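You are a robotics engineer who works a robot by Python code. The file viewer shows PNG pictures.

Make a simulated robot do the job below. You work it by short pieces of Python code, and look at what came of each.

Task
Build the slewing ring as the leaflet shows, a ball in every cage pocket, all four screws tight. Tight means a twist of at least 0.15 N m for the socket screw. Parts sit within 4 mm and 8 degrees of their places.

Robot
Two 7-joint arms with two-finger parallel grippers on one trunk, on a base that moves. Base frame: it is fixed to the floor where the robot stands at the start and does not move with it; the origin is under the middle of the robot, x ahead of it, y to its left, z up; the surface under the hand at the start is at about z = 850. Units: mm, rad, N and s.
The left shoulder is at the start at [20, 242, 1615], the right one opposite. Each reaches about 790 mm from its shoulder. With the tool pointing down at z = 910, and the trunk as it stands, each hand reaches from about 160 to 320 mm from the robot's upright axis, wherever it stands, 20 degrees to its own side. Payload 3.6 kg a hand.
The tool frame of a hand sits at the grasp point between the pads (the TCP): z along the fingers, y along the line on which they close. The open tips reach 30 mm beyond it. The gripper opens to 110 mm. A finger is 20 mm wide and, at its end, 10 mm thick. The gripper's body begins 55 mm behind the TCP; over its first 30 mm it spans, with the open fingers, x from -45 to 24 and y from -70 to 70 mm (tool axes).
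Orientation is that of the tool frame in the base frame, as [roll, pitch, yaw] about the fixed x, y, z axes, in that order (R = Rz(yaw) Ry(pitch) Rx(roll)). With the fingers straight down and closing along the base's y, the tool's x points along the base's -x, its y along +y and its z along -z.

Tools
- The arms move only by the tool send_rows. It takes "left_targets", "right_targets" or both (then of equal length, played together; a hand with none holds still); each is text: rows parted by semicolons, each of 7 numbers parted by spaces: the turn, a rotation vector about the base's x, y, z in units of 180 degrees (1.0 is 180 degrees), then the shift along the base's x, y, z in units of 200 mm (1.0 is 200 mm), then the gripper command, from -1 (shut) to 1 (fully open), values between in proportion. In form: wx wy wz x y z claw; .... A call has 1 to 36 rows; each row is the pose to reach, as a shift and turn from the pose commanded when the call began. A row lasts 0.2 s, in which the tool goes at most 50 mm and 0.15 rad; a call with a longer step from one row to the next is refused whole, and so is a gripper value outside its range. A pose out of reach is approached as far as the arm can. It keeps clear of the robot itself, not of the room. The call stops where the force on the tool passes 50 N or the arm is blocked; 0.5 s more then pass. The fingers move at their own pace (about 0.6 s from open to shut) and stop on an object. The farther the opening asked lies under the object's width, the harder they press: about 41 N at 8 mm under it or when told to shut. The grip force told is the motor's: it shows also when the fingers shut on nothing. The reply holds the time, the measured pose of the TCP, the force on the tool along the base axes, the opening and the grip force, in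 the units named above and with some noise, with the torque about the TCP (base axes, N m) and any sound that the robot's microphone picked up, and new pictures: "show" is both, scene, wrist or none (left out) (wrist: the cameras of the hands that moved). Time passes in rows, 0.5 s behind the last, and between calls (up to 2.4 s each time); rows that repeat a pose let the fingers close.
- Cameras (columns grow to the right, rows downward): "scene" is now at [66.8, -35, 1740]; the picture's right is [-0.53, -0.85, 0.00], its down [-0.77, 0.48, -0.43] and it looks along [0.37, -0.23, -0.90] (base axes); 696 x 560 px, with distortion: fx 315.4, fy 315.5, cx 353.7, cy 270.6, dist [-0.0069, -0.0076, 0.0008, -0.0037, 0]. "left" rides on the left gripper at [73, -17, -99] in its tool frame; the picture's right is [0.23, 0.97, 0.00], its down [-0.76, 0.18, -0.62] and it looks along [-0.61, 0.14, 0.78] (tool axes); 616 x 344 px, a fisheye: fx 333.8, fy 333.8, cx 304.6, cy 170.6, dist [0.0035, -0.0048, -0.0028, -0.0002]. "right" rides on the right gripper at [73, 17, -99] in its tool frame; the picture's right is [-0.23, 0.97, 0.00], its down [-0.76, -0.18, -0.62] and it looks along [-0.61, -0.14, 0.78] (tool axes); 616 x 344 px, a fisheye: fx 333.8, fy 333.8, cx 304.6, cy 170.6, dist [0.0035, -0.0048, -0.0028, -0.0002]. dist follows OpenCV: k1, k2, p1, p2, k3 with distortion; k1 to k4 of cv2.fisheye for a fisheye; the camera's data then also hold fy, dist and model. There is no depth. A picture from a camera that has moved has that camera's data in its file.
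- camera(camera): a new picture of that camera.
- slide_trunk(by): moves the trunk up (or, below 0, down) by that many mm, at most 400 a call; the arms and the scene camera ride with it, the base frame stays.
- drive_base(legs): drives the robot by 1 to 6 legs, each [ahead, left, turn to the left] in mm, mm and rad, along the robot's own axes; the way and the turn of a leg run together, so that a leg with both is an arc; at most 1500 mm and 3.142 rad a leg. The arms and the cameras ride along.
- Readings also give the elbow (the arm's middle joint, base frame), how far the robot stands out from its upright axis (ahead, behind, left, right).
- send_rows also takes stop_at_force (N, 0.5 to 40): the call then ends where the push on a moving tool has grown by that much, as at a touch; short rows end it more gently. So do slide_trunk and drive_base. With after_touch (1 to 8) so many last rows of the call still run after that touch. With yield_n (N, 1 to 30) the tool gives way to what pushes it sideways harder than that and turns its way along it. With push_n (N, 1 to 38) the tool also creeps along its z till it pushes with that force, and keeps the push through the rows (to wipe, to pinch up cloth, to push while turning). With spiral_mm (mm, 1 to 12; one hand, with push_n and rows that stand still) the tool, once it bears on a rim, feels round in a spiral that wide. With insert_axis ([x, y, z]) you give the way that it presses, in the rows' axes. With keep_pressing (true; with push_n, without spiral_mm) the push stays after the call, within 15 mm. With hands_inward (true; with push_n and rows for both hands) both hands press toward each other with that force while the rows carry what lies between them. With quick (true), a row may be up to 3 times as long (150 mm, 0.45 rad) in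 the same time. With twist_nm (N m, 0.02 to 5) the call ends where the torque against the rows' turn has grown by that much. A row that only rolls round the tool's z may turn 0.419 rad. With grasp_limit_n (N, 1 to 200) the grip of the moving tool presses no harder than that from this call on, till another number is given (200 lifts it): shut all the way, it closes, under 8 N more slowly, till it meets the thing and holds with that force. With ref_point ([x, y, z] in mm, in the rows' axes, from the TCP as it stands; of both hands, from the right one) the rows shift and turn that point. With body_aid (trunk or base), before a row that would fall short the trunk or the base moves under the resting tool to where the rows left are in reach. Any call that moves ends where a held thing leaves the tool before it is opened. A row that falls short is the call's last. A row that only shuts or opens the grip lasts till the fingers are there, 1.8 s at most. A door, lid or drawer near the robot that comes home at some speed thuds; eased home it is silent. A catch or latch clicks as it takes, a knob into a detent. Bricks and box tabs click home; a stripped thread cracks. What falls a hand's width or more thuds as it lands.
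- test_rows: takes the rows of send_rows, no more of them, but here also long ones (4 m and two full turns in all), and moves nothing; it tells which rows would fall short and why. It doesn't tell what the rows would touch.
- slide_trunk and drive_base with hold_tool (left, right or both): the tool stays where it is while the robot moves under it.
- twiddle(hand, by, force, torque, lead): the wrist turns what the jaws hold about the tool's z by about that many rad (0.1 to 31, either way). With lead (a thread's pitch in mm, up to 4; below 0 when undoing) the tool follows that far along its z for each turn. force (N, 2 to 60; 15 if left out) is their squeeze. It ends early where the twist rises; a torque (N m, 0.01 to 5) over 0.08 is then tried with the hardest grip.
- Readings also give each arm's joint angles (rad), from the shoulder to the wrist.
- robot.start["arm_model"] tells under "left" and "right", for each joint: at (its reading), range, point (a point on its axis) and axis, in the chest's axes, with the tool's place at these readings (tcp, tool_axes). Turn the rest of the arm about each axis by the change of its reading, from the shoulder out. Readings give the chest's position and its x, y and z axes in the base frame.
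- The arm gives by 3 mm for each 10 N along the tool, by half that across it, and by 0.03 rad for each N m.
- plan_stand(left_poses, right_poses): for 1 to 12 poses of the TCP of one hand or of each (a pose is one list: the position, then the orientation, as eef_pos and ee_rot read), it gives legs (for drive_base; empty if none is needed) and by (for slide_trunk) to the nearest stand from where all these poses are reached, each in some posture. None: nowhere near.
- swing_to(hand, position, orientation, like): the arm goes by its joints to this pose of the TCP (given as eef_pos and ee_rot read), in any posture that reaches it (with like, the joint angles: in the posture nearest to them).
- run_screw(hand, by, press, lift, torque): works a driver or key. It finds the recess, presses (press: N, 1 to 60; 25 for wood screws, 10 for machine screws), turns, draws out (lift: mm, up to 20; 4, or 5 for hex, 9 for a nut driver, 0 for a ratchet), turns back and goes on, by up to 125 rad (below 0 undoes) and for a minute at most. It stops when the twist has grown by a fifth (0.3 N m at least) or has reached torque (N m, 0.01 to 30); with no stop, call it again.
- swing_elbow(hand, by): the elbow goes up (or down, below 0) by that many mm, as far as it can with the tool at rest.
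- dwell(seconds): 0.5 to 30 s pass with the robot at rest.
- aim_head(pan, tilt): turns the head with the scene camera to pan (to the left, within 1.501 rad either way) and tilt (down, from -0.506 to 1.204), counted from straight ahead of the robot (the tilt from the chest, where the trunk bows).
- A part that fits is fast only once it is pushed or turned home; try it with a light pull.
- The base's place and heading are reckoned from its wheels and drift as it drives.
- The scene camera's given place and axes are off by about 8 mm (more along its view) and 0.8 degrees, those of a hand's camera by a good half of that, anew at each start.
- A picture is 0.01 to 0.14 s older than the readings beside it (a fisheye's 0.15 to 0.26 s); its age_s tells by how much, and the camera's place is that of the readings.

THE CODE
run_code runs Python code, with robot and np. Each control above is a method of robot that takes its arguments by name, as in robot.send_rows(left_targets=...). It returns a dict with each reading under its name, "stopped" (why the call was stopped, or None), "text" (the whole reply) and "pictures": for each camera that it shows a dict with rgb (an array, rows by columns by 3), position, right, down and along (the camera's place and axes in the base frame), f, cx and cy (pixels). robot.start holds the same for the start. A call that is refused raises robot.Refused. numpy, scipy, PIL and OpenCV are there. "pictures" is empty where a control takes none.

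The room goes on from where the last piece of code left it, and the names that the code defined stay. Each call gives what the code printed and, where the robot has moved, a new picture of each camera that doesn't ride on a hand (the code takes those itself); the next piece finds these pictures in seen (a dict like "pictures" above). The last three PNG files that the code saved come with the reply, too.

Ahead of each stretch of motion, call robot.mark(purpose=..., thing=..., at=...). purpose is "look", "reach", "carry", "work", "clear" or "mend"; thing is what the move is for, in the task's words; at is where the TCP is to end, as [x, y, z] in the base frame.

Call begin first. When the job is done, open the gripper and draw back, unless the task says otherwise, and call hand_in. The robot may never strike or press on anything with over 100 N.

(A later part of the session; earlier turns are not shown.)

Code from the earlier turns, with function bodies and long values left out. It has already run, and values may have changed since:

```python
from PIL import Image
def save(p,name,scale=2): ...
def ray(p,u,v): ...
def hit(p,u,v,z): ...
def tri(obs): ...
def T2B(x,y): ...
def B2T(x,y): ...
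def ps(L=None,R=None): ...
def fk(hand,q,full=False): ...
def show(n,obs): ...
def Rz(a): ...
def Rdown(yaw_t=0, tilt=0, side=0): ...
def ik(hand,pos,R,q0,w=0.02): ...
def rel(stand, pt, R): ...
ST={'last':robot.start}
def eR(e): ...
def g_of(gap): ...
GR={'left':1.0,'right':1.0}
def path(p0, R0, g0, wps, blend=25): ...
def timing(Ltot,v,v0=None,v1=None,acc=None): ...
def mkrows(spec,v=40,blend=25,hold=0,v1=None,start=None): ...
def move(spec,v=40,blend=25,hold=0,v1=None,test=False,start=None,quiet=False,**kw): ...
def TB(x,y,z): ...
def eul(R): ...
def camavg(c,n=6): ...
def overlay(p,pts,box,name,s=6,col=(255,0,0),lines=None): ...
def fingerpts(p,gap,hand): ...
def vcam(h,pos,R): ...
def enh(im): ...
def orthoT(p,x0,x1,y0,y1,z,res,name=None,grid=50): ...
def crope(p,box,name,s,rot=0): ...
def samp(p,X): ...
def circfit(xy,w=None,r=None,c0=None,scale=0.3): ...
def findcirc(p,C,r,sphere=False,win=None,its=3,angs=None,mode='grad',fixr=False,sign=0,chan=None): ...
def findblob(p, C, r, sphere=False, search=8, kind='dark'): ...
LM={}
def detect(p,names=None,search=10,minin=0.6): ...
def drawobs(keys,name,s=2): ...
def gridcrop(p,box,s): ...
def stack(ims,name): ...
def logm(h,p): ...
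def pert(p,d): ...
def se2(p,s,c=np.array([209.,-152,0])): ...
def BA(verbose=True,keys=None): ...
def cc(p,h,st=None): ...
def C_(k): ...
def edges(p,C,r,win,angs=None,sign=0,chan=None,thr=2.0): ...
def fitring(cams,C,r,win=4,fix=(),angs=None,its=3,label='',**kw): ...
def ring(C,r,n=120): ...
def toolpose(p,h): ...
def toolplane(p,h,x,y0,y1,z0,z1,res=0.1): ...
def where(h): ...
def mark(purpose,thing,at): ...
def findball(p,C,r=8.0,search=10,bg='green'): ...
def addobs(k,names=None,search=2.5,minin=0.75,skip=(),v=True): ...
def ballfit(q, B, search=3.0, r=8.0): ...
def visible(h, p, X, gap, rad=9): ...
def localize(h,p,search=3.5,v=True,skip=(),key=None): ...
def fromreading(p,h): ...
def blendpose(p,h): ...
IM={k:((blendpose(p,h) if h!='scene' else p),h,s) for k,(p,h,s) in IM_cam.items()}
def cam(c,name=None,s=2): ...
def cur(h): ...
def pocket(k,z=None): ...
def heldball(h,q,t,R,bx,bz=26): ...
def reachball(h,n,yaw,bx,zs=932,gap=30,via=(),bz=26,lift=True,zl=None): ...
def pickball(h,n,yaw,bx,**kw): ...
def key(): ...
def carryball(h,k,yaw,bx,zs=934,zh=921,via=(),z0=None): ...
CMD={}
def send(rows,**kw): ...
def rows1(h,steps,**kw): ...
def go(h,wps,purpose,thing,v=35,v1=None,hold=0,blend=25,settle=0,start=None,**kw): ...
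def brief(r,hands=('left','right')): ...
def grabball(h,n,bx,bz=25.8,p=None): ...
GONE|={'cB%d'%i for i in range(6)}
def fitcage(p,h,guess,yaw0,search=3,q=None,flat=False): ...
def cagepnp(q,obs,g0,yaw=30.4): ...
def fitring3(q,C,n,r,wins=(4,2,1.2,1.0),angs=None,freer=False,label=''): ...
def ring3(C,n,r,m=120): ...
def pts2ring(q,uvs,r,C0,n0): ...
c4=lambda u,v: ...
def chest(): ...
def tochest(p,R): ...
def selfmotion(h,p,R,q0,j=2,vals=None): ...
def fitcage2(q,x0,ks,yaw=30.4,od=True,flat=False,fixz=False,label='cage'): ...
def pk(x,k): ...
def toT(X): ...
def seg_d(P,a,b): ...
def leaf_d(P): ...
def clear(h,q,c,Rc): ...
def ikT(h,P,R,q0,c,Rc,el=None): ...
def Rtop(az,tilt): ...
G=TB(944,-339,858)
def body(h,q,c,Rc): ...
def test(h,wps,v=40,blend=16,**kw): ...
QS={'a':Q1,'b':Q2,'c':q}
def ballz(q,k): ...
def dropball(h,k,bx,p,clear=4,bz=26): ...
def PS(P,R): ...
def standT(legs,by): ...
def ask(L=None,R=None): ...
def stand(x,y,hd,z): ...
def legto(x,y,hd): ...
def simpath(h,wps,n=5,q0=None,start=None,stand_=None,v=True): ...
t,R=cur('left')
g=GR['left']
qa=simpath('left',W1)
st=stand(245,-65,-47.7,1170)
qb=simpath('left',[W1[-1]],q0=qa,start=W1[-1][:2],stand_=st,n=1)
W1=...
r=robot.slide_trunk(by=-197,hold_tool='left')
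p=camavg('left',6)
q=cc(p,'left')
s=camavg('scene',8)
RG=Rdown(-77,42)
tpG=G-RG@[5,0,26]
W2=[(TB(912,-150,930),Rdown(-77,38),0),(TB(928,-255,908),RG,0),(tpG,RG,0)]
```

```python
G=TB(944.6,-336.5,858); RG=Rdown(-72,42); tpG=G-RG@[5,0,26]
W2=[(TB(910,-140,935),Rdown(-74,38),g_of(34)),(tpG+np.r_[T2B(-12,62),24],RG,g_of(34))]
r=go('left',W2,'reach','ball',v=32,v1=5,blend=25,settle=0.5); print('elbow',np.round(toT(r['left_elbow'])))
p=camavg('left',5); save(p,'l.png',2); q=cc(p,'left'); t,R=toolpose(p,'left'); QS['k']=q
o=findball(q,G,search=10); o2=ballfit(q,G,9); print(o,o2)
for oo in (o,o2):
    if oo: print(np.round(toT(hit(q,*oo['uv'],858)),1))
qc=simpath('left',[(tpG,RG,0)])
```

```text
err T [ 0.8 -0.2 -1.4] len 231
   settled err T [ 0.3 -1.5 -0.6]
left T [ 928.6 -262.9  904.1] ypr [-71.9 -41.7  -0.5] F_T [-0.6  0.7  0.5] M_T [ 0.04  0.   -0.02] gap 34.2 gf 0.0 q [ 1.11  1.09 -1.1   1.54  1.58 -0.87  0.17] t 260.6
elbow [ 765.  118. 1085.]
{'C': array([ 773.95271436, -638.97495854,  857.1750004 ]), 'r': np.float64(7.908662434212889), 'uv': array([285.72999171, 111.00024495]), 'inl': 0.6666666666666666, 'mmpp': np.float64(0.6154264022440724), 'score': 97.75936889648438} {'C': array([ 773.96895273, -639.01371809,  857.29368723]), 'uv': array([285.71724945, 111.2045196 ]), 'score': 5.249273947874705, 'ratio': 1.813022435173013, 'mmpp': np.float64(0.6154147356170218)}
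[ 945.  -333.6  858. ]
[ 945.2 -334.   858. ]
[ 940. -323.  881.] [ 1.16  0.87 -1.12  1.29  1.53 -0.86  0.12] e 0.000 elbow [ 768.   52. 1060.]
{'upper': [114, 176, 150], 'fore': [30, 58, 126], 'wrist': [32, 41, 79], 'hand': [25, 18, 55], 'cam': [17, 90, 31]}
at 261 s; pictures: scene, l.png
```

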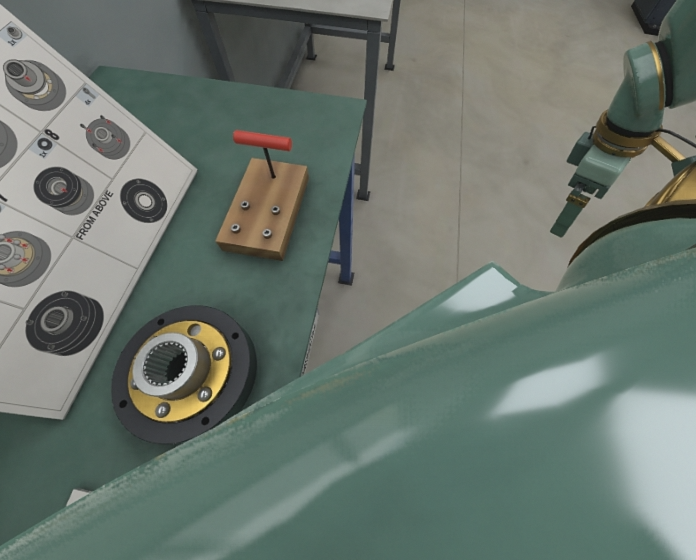

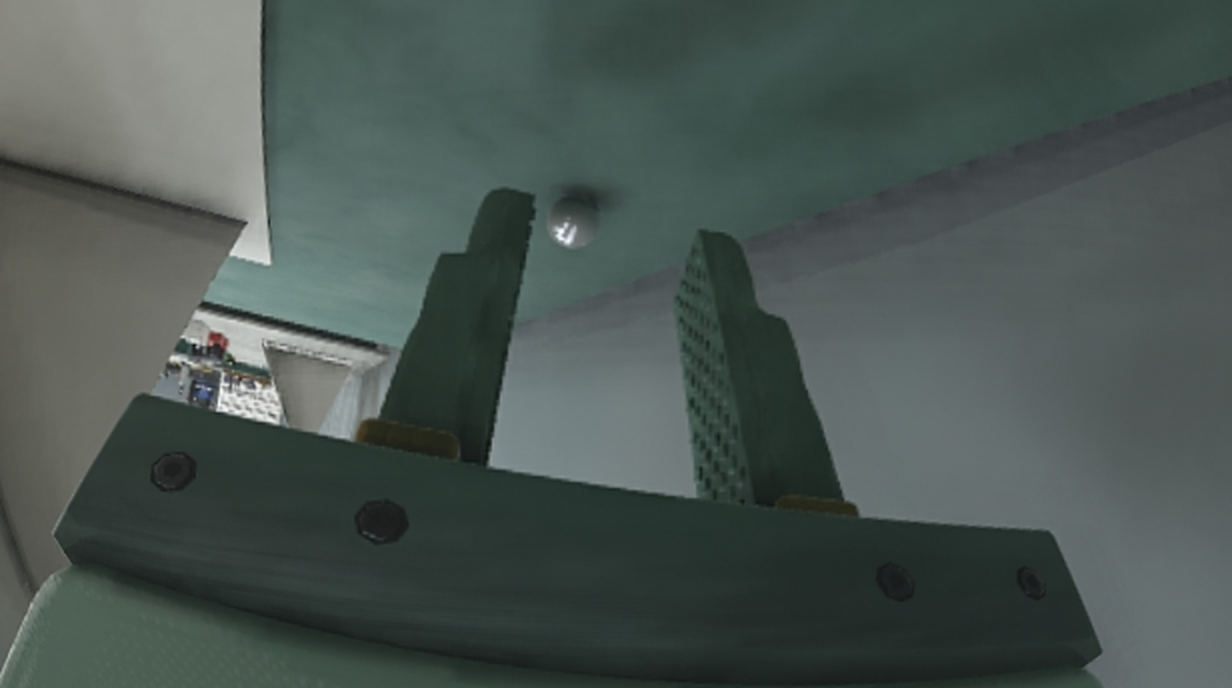

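```python
G=TB(945.2,-335.5,858); tpG=G-RG@[5.2,0,26.4]
r=go('left',[(tpG+np.r_[T2B(-0.7,2),6],RG,g_of(32))],'reach','ball',v=10,v1=4,settle=0.5,stop_at_force=6); print('elbow',np.round(toT(r['left_elbow'])))
p=camavg('left',6); save(p,'l.png',2); q=cc(p,'left'); t,R=toolpose(p,'left'); QS['l']=q
def ballrange(q,B):
    o2=ballfit(q,B,6); C=o2['C']
    o=findcirc(q,C,8.0,True,win=1.2)
    Xs=q['position']+(o['C']-q['position'])*8.0/o['r']; Xh=hit(q,*o['uv'],858)
    print('r %.2f inl %.2f'%(o['r'],o['inl']),'by size',np.round(toT(Xs),1),'by height',np.round(toT(Xh),1)); return Xs,Xh,o
Xs,Xh,o=ballrange(q,G); print(np.round(R.T@(Xs-t),1),np.round(R.T@(Xh-t),1))
X,e=tri([(QS['j'],256.0,176.3),(q,*o['uv'])]); print(np.round(toT(X),1))
```

```text
err T [-1.6 -0.7 -0.1] len 62
   settled err T [-1.5 -0.1 -0.1]
left T [ 938.6 -319.6  887.5] ypr [-71.7 -41.9   0. ] F_T [-0.3  0.6 -0.3] M_T [ 0.   -0.01  0.02] gap 32.8 gf 0.0 q [ 1.16  0.89 -1.11  1.32  1.52 -0.88  0.15] t 264.5
elbow [ 766.   57. 1061.]
r 7.95 inl 0.71 by size [ 945.3 -336.   856.8] by height [ 944.  -333.2  858. ]
[ 7.7  1.4 34.4] [ 9.1  1.  31.5]
[ 943.3 -331.5  859.5]
at 265 s; pictures: scene, l.png
```

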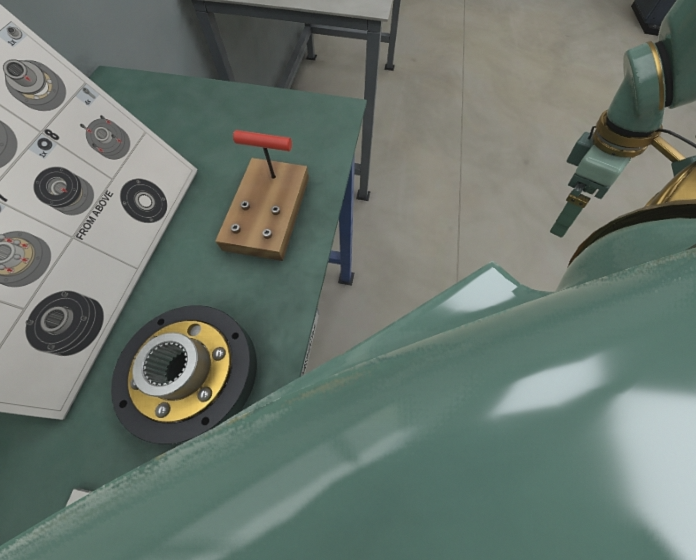

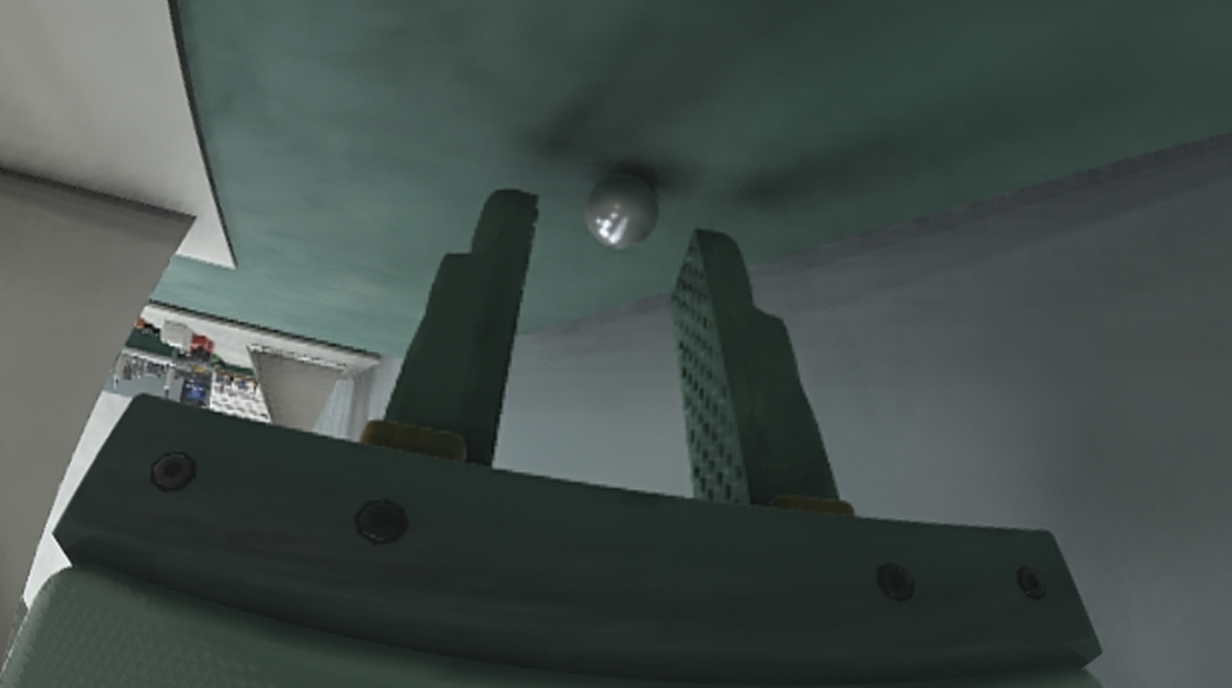

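```python
d=R@(np.array([8.0,1.3,33.7])-[5.2,0,26.3]); print(np.round(toT(d),1)); mark('reach','ball',t+d)
r=rows1('left',[(*(d*0.55),28),(*d,24)],stop_at_force=4)
p=camavg('left',5); q=cc(p,'left'); t,R=toolpose(p,'left')
Xs,Xh,o=ballrange(q,G); bs,bh=R.T@(Xs-t),R.T@(Xh-t); print(np.round(bs,1),np.round(bh,1))
pe=dict(q); pe['rgb']=enh(q['rgb']); overlay(pe,np.array([Xh]),(230,70,390,170),'o.png',7)
```

```text
[ 2.1 -2.3 -7.4]
   err T [-2.1 -1.8  0.5] len 8
left T [ 940.2 -323.6  880.7] ypr [-72.1 -41.8   0.3] F_T [ 0.5  0.1 -0.5] M_T [0.01 0.   0.  ] gap 23.5 gf 0.1 q [ 1.16  0.87 -1.11  1.3   1.51 -0.87  0.13] t 265.3
r 7.92 inl 0.67 by size [ 946.1 -335.6  854.8] by height [ 942.3 -327.9  858. ]
[ 7.   1.3 28.3] [11.1  0.2 20.3]
at 265 s; pictures: scene, o.png
```

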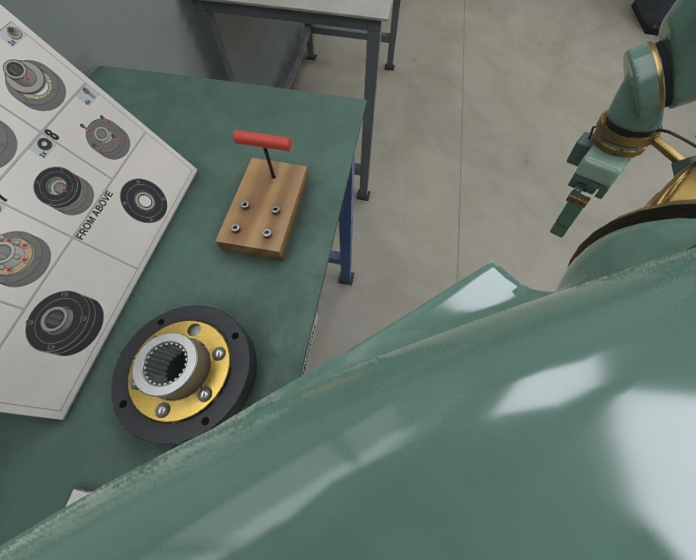

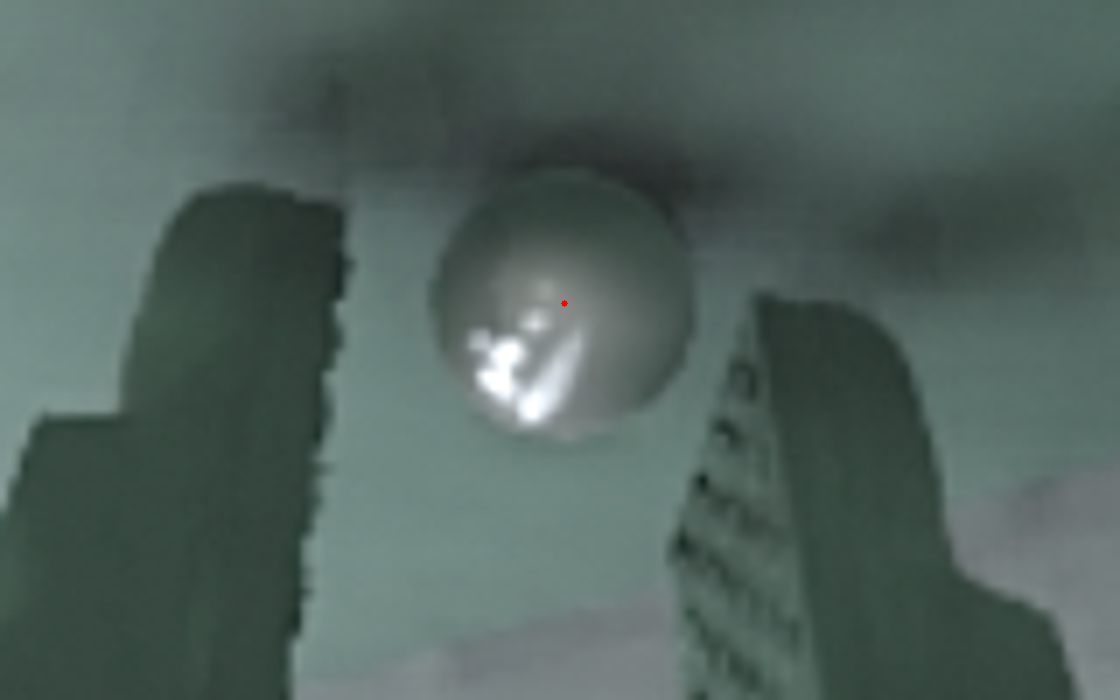

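```python
d=np.r_[T2B(1.0,-0.3),-3.0]
r=rows1('left',[(*d,23.5)],stop_at_force=3)
p=camavg('left',5); q=cc(p,'left'); t,R=toolpose(p,'left')
Xs,Xh,o=ballrange(q,G); bs,bh=R.T@(Xs-t),R.T@(Xh-t); print(np.round(bs,1),np.round(bh,1),o['uv'])
pe=dict(q); pe['rgb']=enh(q['rgb']); overlay(pe,np.array([Xh]),(230,70,390,170),'o.png',7)
```

```text
left T [ 941.6 -323.5  879.1] ypr [-72.  -41.8   0.4] F_T [-0.4  0.4  1.3] M_T [ 0.04  0.01 -0.03] gap 23.4 gf 0.0 q [ 1.16  0.87 -1.11  1.29  1.51 -0.87  0.12] t 266.2
   !! ["stopped in row 1 (left hand): the force on the tool changed by as much as was asked; the commanded pose now lies on the row's line, as far along as the tool got"]
r 7.95 inl 0.75 by size [ 945.6 -335.8  856.8] by height [ 944.  -332.6  858. ]
[ 5.1  0.5 25.3] [ 6.9  0.  22. ] [307.15838149 119.69324597]
at 266 s; pictures: scene, o.png
```

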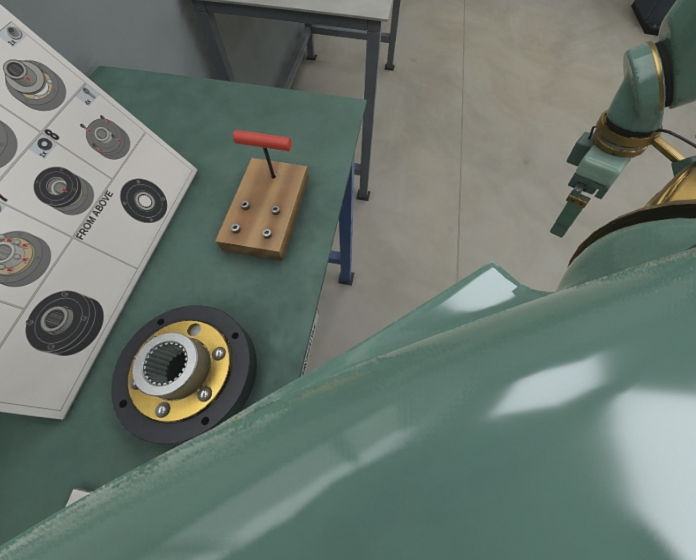

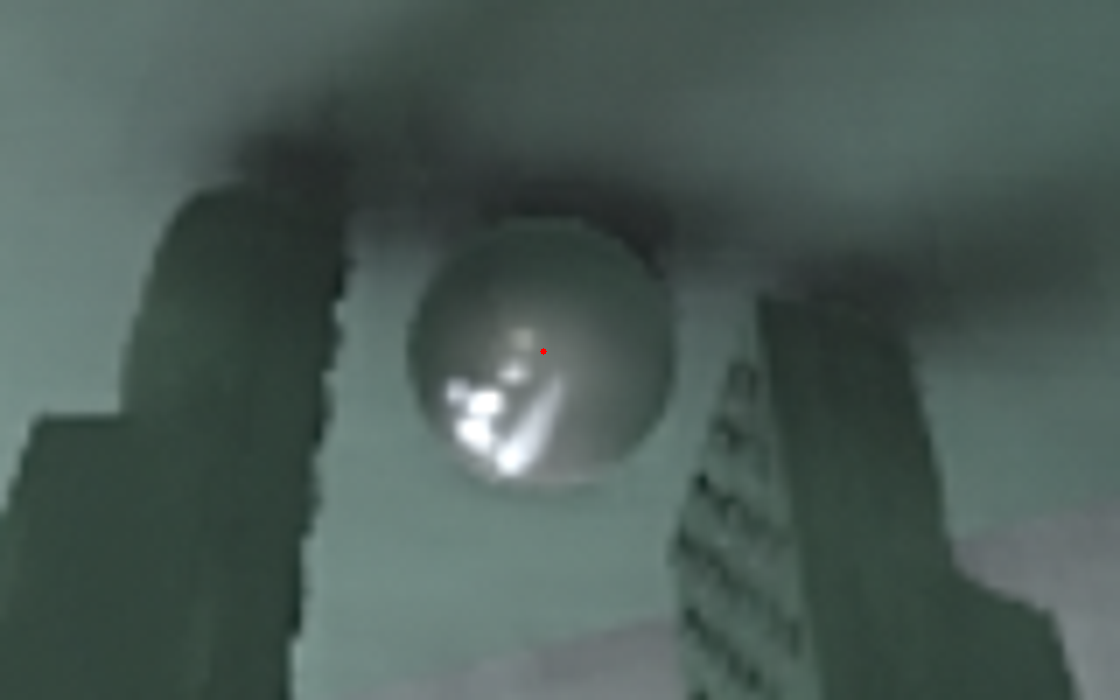

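```python
r=rows1('left',[(0,0,0.5,11)]); GONE.add('bG'); assert 13<r['left_finger_gap']<18.5
t,R=cur('left'); g=GR['left']
W3=[(t+np.r_[T2B(-5,22),14],R,g),(TB(926,-250,908),R,g),(TB(908,-140,935),Rdown(-74,38),g),(TB(870,-30,965),Rdown(-78,27),g)]
r=go('left',W3,'carry','ball',v=32,v1=12,blend=20); print('elbow',np.round(toT(r['left_elbow'])))
p=cam('left','l.png',1)
```

```text
err T [ 0.6 -0.3 -0.4] len 0
left T [ 941.5 -323.8  879.1] ypr [-72.1 -41.9   0.3] F_T [-1.   0.4  0.8] M_T [-0.05  0.01 -0.05] gap 14.5 gf 16.2 q [ 1.16  0.87 -1.11  1.29  1.52 -0.87  0.12] t 266.9
   err T [1.1 0.4 0.7] len 314
left T [871.2 -29.3 966.2] ypr [-78.3 -27.6  -0. ] F_T [-0.1  0.4 -0.5] M_T [ 0.   -0.01 -0.03] gap 14.5 gf 16.1 q [ 1.    1.83 -1.1   1.97  2.12 -0.98 -0.21] t 269.7
elbow [ 679.  275. 1215.]
at 270 s; pictures: scene, l.png
```

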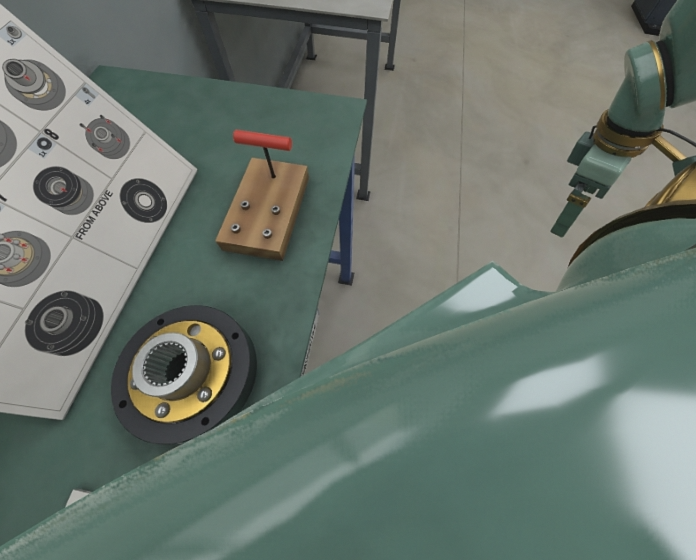

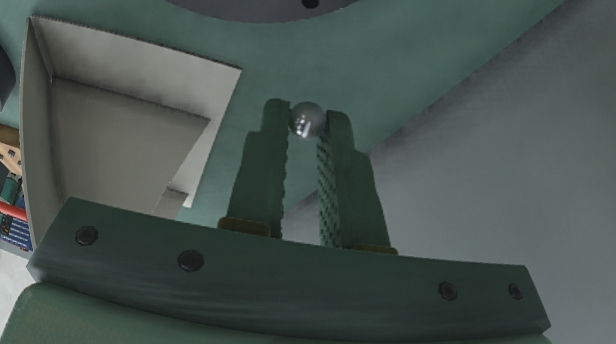

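```python
s=camavg('scene',8); QS['s4']=cc(s,'scene')
Rg=Rdown(-84); tp=pocket(4)-Rg@np.array([5,0,0])
mark('carry','ball',np.r_[tp[:2],925])
r=robot.slide_trunk(by=205,hold_tool='left'); ST['last']=r; CMD.clear(); brief(r); print(r['chest position'],np.round(toT(r['left_elbow'])),r['stopped'])
g=GR['left']
W=[(TB(740,-15,978),Rdown(-80,10),g),(TB(580,-110,980),Rdown(-83,0),g),(np.r_[tp[:2],976],Rg,g),(np.r_[tp[:2],960],Rg,g)]
simpath('left',W)
r=go('left',W,'carry','ball',v=42,v1=5,blend=18,settle=0.5)
p=camavg('left',6); save(p,'l.png',2)
q,t,R=localize('left',p); b=heldball('left',q,t,R,5,25.3); QS['m']=q
overlay(q,np.concatenate([ring(pocket(k),8.45,24) for k in range(6)]+[ring(LM['h%d'%i][0],4.5,16) for i in range(4)]+[ring(TB(520,-209.1,924.2),34.2,80)]),(100,0,520,180),'o.png',3)
```

```text
left T [871.3 -28.9 965.9] ypr [-78.2 -27.   -0.1] F_T [-0.3  0.4 -0.2] M_T [ 0.04 -0.01 -0.03] gap 14.5 gf 15.8 q [ 0.74  1.36 -1.37  1.51  1.91 -0.59 -0.47] t 273.4
right T [ 6.0000e-01 -5.7190e+02  1.1096e+03] ypr [-31.9  10.1  -0.3] F_T [ 0.4 -0.1  0. ] M_T [0.01 0.   0.  ] gap 109.9 gf 0.1 q [-0.57  2.56 -0.74  2.09 -0.46  0.38  2.22] t 273.4
[211.9, -154.2, 1376.8] [ 708.  235. 1313.] None
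[740. -15. 978.] [ 0.75  1.46 -1.43  2.04  1.34 -0.97  0.41] e 0.000 elbow [ 699.  252. 1331.]
[ 580. -110.  980.] [ 0.83  0.97 -1.53  2.26  1.36 -1.67  1.22] e 0.000 elbow [ 718.  135. 1239.]
[ 521. -262.  976.] [ 0.96  0.44 -1.53  1.86  1.52 -1.82  1.35] e 0.000 elbow [ 682.  -24. 1201.]
[ 521. -262.  960.] [ 0.93  0.44 -1.53  1.82  1.47 -1.79  1.32] e 0.000 elbow [ 677.  -22. 1193.]
{'upper': [113, 227, 283], 'fore': [110, 129, 246], 'wrist': [81, 119, 189], 'hand': [59, 106, 158], 'cam': [155, 166, 160]}
   err T [0.3 0.4 2.9] len 421
   settled err T [0.2 0.5 3.2]
left T [ 521.5 -261.8  963.2] ypr [-83.8  -0.1   0.3] F_T [-0.3 -0.3  0. ] M_T [-0.02  0.02  0.  ] gap 14.5 gf 16.1 q [ 0.94  0.44 -1.54  1.82  1.48 -1.79  1.33] t 277.4
loc {'h2': 0.1, 'h3': 0.1} dTCP [ 0.3  -0.73 -0.95] drot [-0.0003 -0.0003 -0.0008] TCP T [ 521.4  -261.8   962.07]
held ball x 5.2 score 24.8
at 277 s; pictures: scene, l.png, o.png
```

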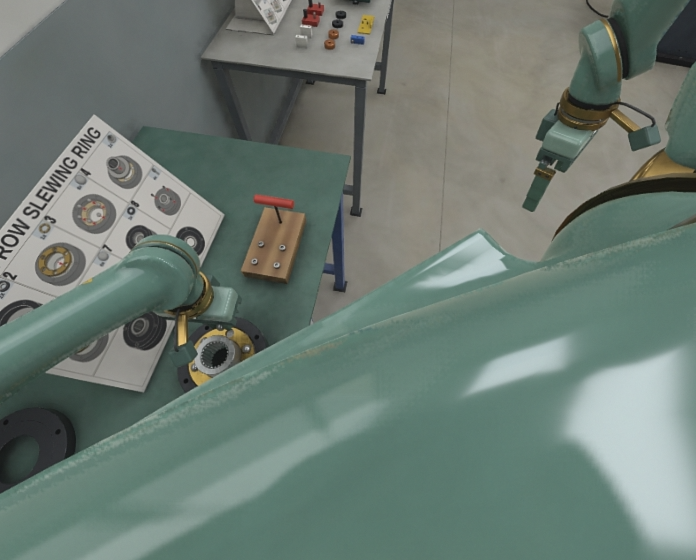

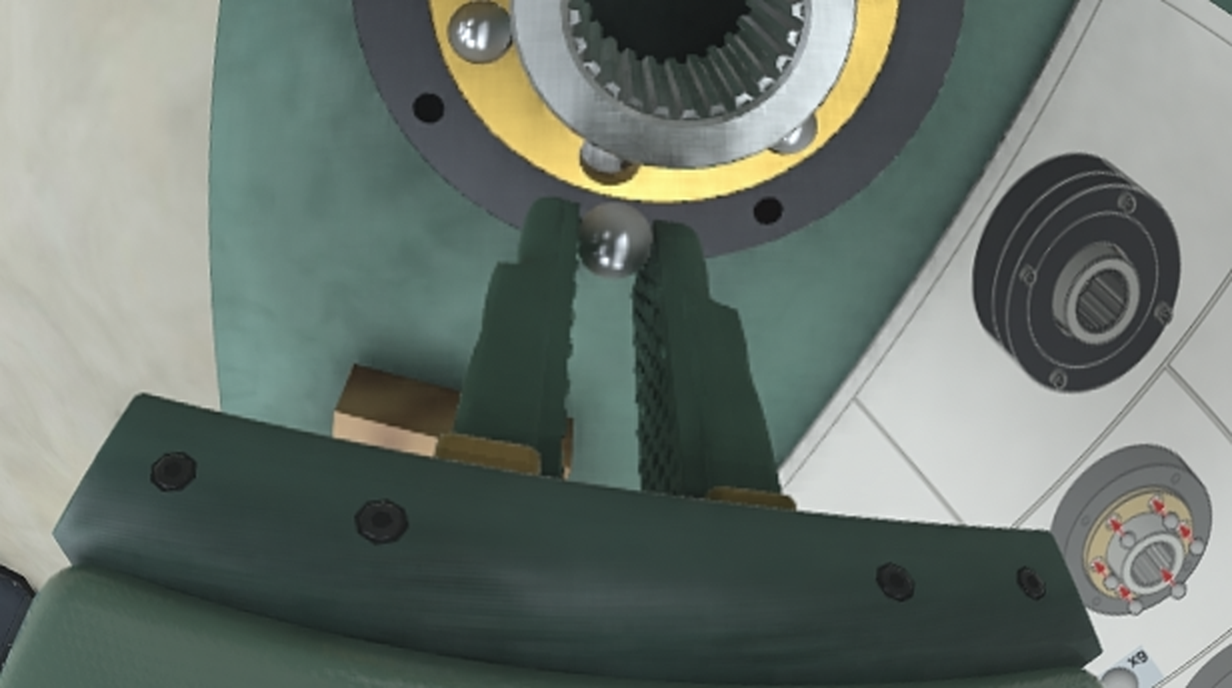

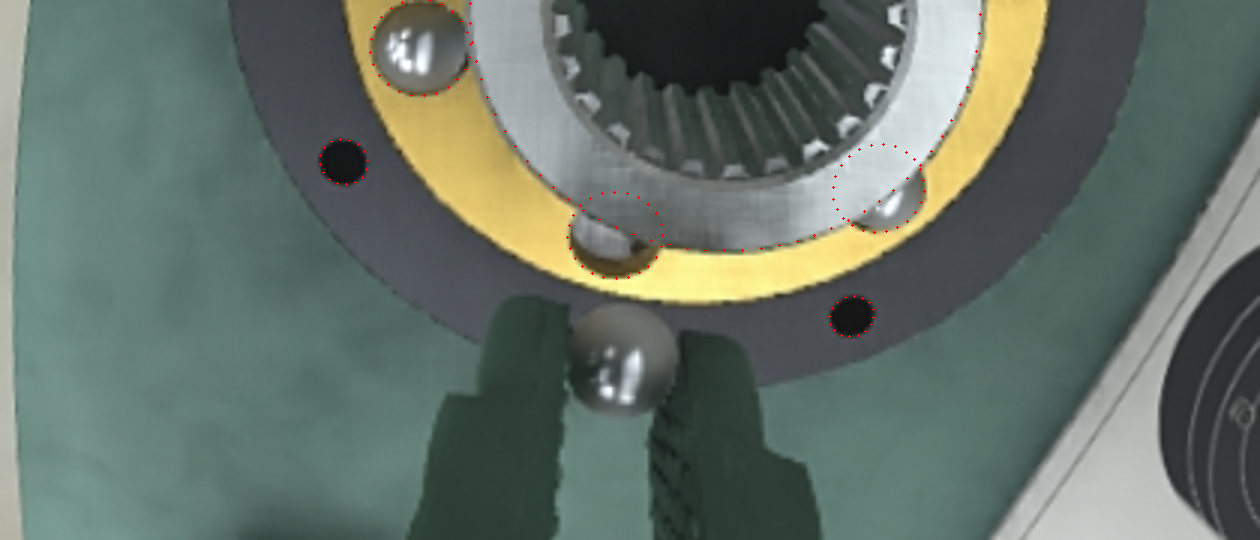

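```python
dropball('left',4,5.2,p,clear=4,bz=25.3)
p=camavg('left',6); save(p,'l.png',2); QS['n']=localize('left',p)[0]
s=camavg('scene',6); crope(s,(160,290,290,400),'s.png',8)
crope(QS['i'],(520,160,616,300),'o.png',7)
```

```text
loc {'h2': 0.1, 'h3': 0.1} dTCP [ 0.3  -0.73 -0.95] drot [-0.0003 -0.0003 -0.0008] TCP T [ 521.4  -261.8   962.07]
held ball x 5.2 score 24.8
shift T [-0.21 -0.68] -37.1
   err T [-0.6  0.8 -0. ] len 37
left T [ 520.6 -262.2  922.9] ypr [-83.9   0.    0.3] F_T [-0.7  0.5  0.5] M_T [ 0.01  0.04 -0.03] gap 14.5 gf 16.2 q [ 0.87  0.4  -1.55  1.71  1.37 -1.7   1.24] t 279.4
   err T [-0.5  0.4 -0. ] len 0
left T [ 520.6 -262.6  922.9] ypr [-83.9   0.1   0.4] F_T [-0.1 -0.   1.4] M_T [ 0.01 -0.02 -0.03] gap 20.6 gf 0.1 q [ 0.87  0.4  -1.55  1.71  1.37 -1.7   1.24] t 280.1
loc {'h2': 0.1, 'h3': 0.1} dTCP [ 0.73 -0.87 -1.41] drot [-0.0002 -0.0005 -0.0007] TCP T [ 520.84 -263.28  922.25]
at 280 s; pictures: scene, l.png, s.png, o.png
```

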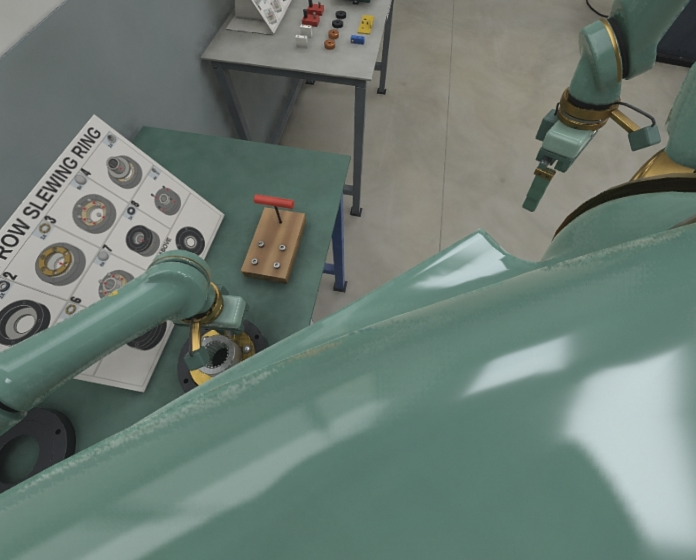

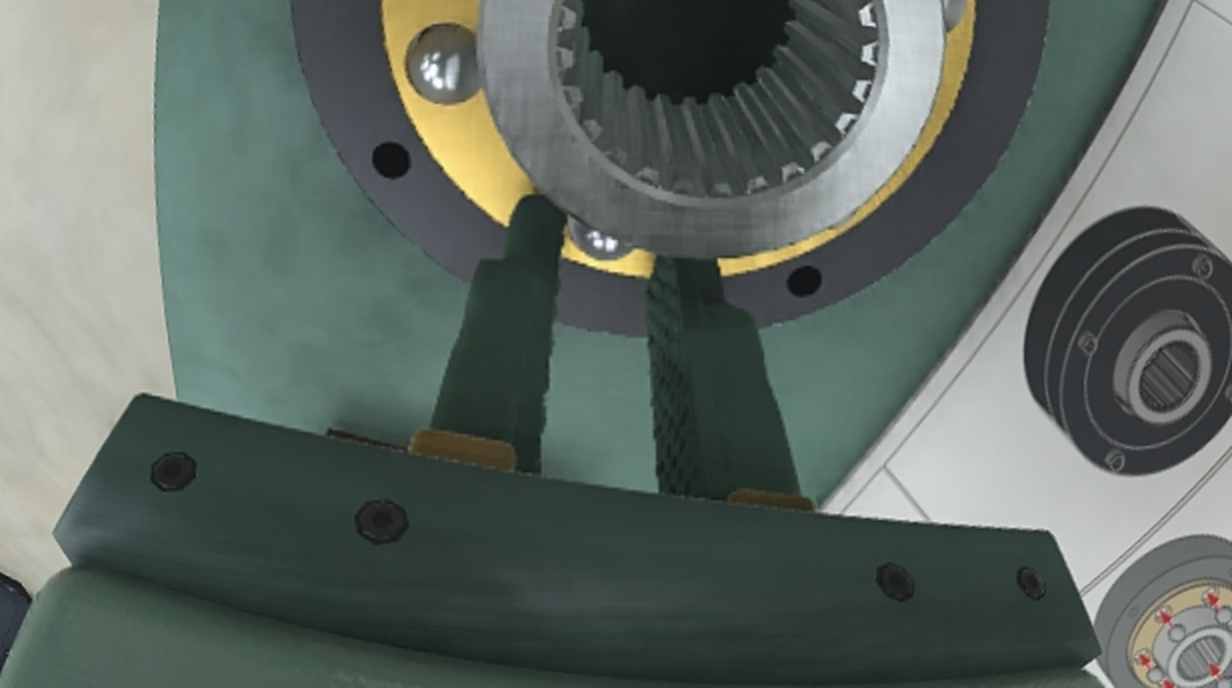

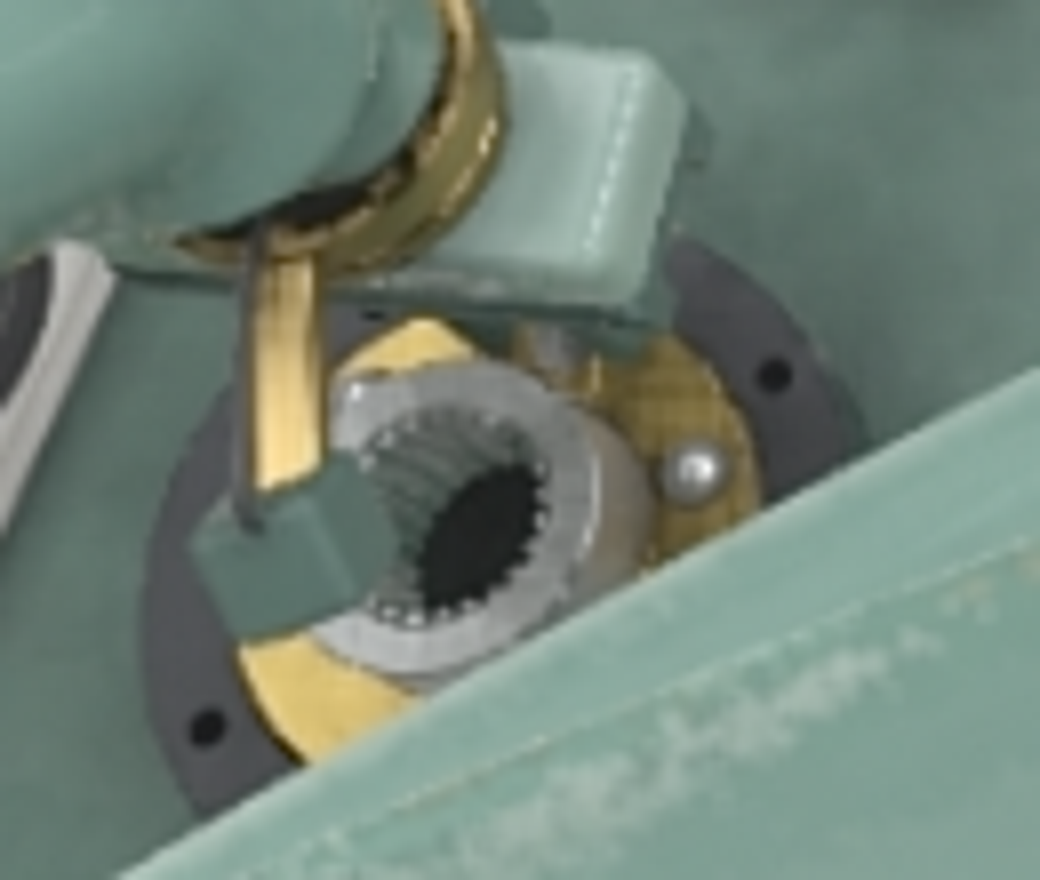

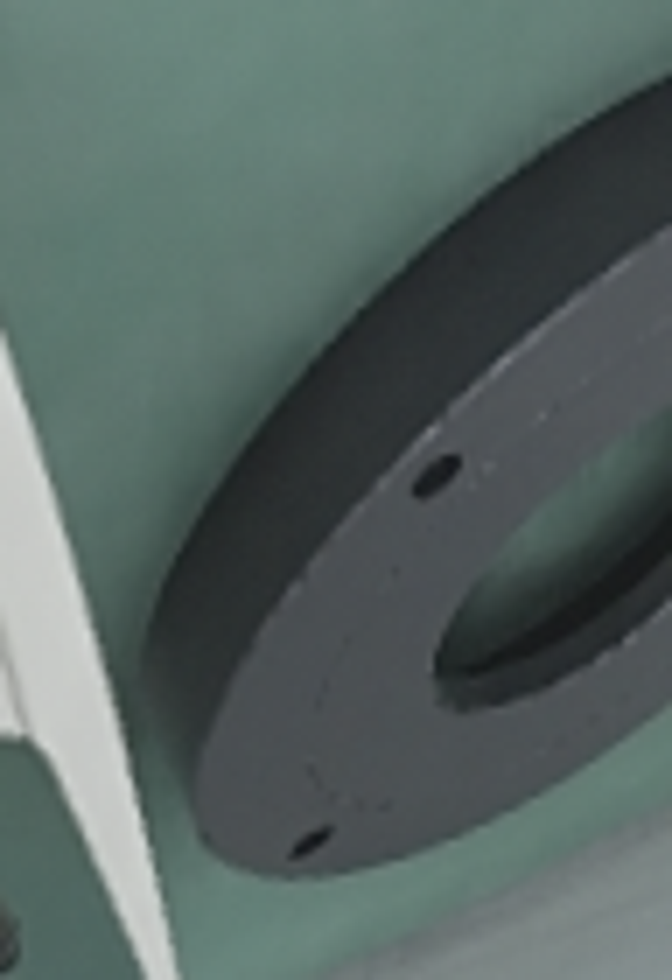

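```python
t,R=cur('left'); g=GR['left']; CV=TB(810.3,18.8,872); HC=TB(519.9,-209.6,884)
for yaw,sd in [(-88,1),(-88,-1),(-60,-1),(-60,1)]:
    Ra=Rdown(yaw); Rb=Rdown(yaw-2.6); pa=CV-Ra[:,1]*59.8*sd; pb=HC-Rb[:,1]*59.8*sd
    W=[(np.r_[t[:2],972],R,g),(TB(600,-110,980),Ra,g),(np.r_[pa[:2],950],Ra,g),(np.r_[pa[:2],895],Ra,g),(np.r_[pa[:2],985],Ra,g),(np.r_[T2B(540,30)+(pb-HC)[:2],990],Ra,g),(np.r_[pb[:2],985],Rb,g),(np.r_[pb[:2],954],Rb,g)]
    print(yaw,sd,test('left',W,v=48)); simpath('left',W,n=2,v=False)
q=cc(IM['L20'][0],'left')
im=[overlay(q,np.r_[ring(CV,36.6,60),ring(CV-[0,0,dz],36.6,60)],(240,30,355,110),None,8) for dz in (7,9)]
Image.fromarray(np.concatenate(im,0)).save('o.png')
```

```text
-88 1 (25, 'left hand would fall short: row 17, 18, 19, 20, 21 (row 17: joint 4 at its end (1 is at the shoulder); short by 38.0 mm and 0.0 rad; another posture of the arm reaches the last pose; with body_aid the robot looks for a place from ')
{'upper': [113, 223, 273], 'fore': [95, 208, 189], 'wrist': [73, 202, 128], 'hand': [52, 199, 100], 'cam': [144, 242, 131]}
-88 -1 (28, 'every row is in reach')
{'upper': [113, 223, 279], 'fore': [61, 89, 189], 'wrist': [39, 83, 128], 'hand': [35, 79, 100], 'cam': [118, 123, 131]}
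-60 -1 (28, 'every row is in reach')
{'upper': [113, 220, 279], 'fore': [74, 97, 189], 'wrist': [53, 91, 128], 'hand': [44, 83, 100], 'cam': [130, 155, 131]}
-60 1 (25, 'left hand would fall short: row 17, 18, 19 (row 17: joint 4 at its end (1 is at the shoulder); short by 22.0 mm and 0.0 rad; another posture of the arm reaches the last pose; with body_aid the robot looks for a place from which th')
{'upper': [110, 225, 276], 'fore': [67, 201, 189], 'wrist': [59, 195, 128], 'hand': [44, 187, 100], 'cam': [129, 258, 131]}
at 280 s; pictures: scene, o.png
```

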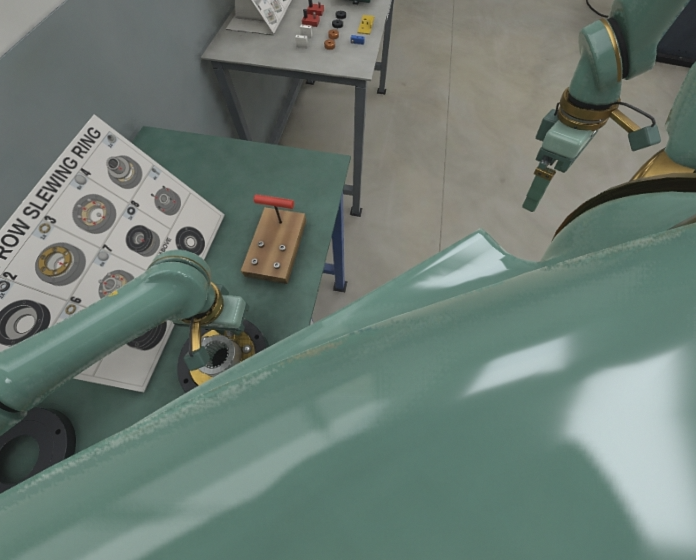

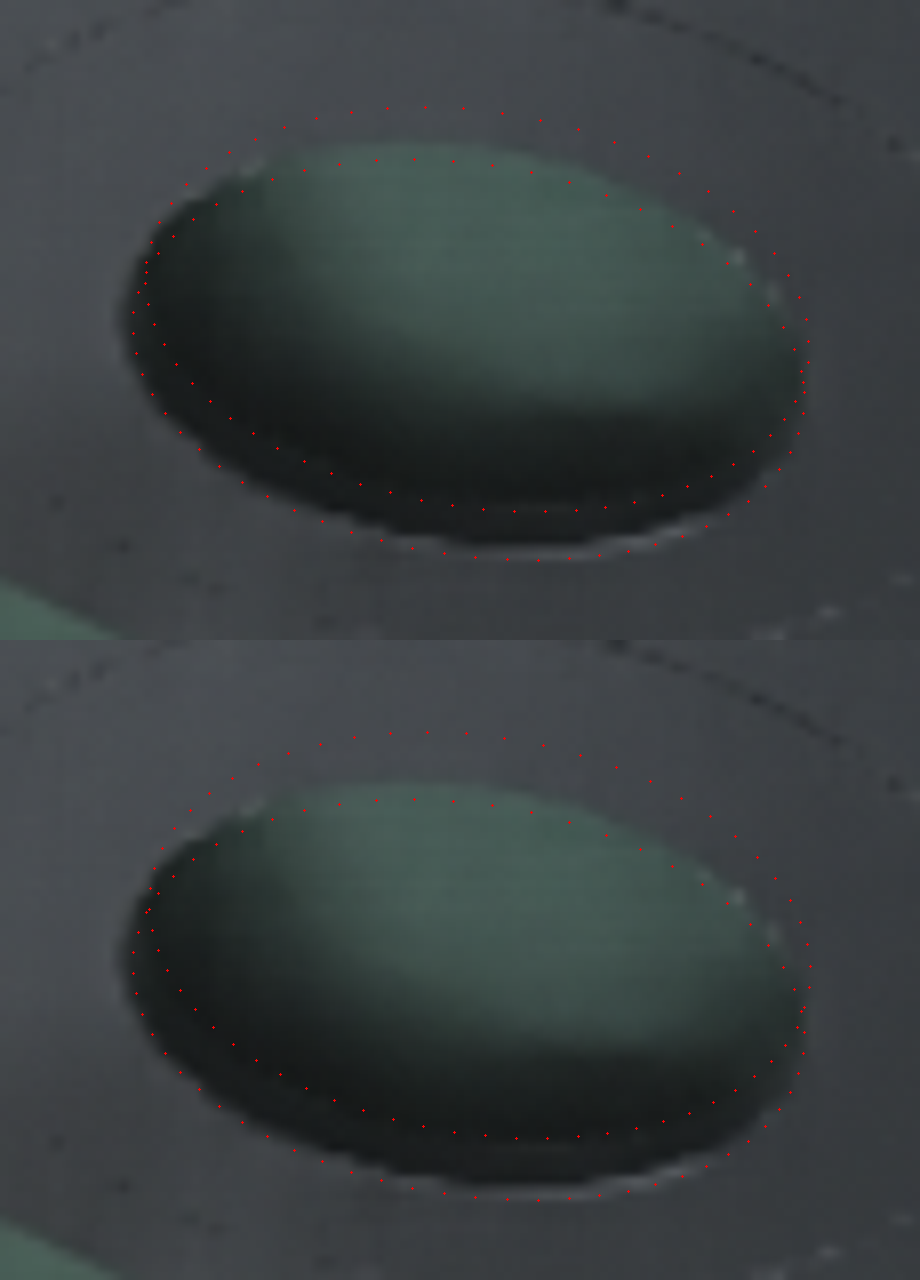

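```python
Ra=Rdown(-60); pa=CV+Ra[:,1]*59.8
W=[(np.r_[t[:2],972],R,g),(TB(590,-110,980),Rdown(-76),g_of(30)),(TB(760,10,965),Rdown(-64),g_of(60)),(np.r_[pa[:2],945],Ra,g_of(68)),(np.r_[pa[:2],918],Ra,g_of(68))]
r=go('left',W,'reach','cover',v=42,v1=5,blend=20,settle=0.5)
p=camavg('left',6); save(p,'l.png',2); q,t,R=localize('left',p); QS['o']=q
s=camavg('scene',8); crope(s,(160,300,290,400),'s.png',8); QS['s5']=cc(s,'scene')
```

```text
err T [-1.4 -2.7  1.9] len 462
   settled err T [-1.4 -2.6  2. ]
left T [861.7  45.6 919.3] ypr [-59.8  -0.4  -0.1] F_T [-0.1  1.4  0. ] M_T [ 0.04  0.01 -0.02] gap 67.8 gf 0.1 q [ 0.73  1.28 -1.36  1.4   1.71 -1.05  0.2 ] t 284.4
loc {'cap0': 0.2, 'cap2': 0.3, 'cap3': 0.2} dTCP [ 0.2 -1.3  1.2] drot [-0.0006 -0.0001 -0.0019] TCP T [861.53  45.59 920.38]
at 284 s; pictures: scene, l.png, s.png
```

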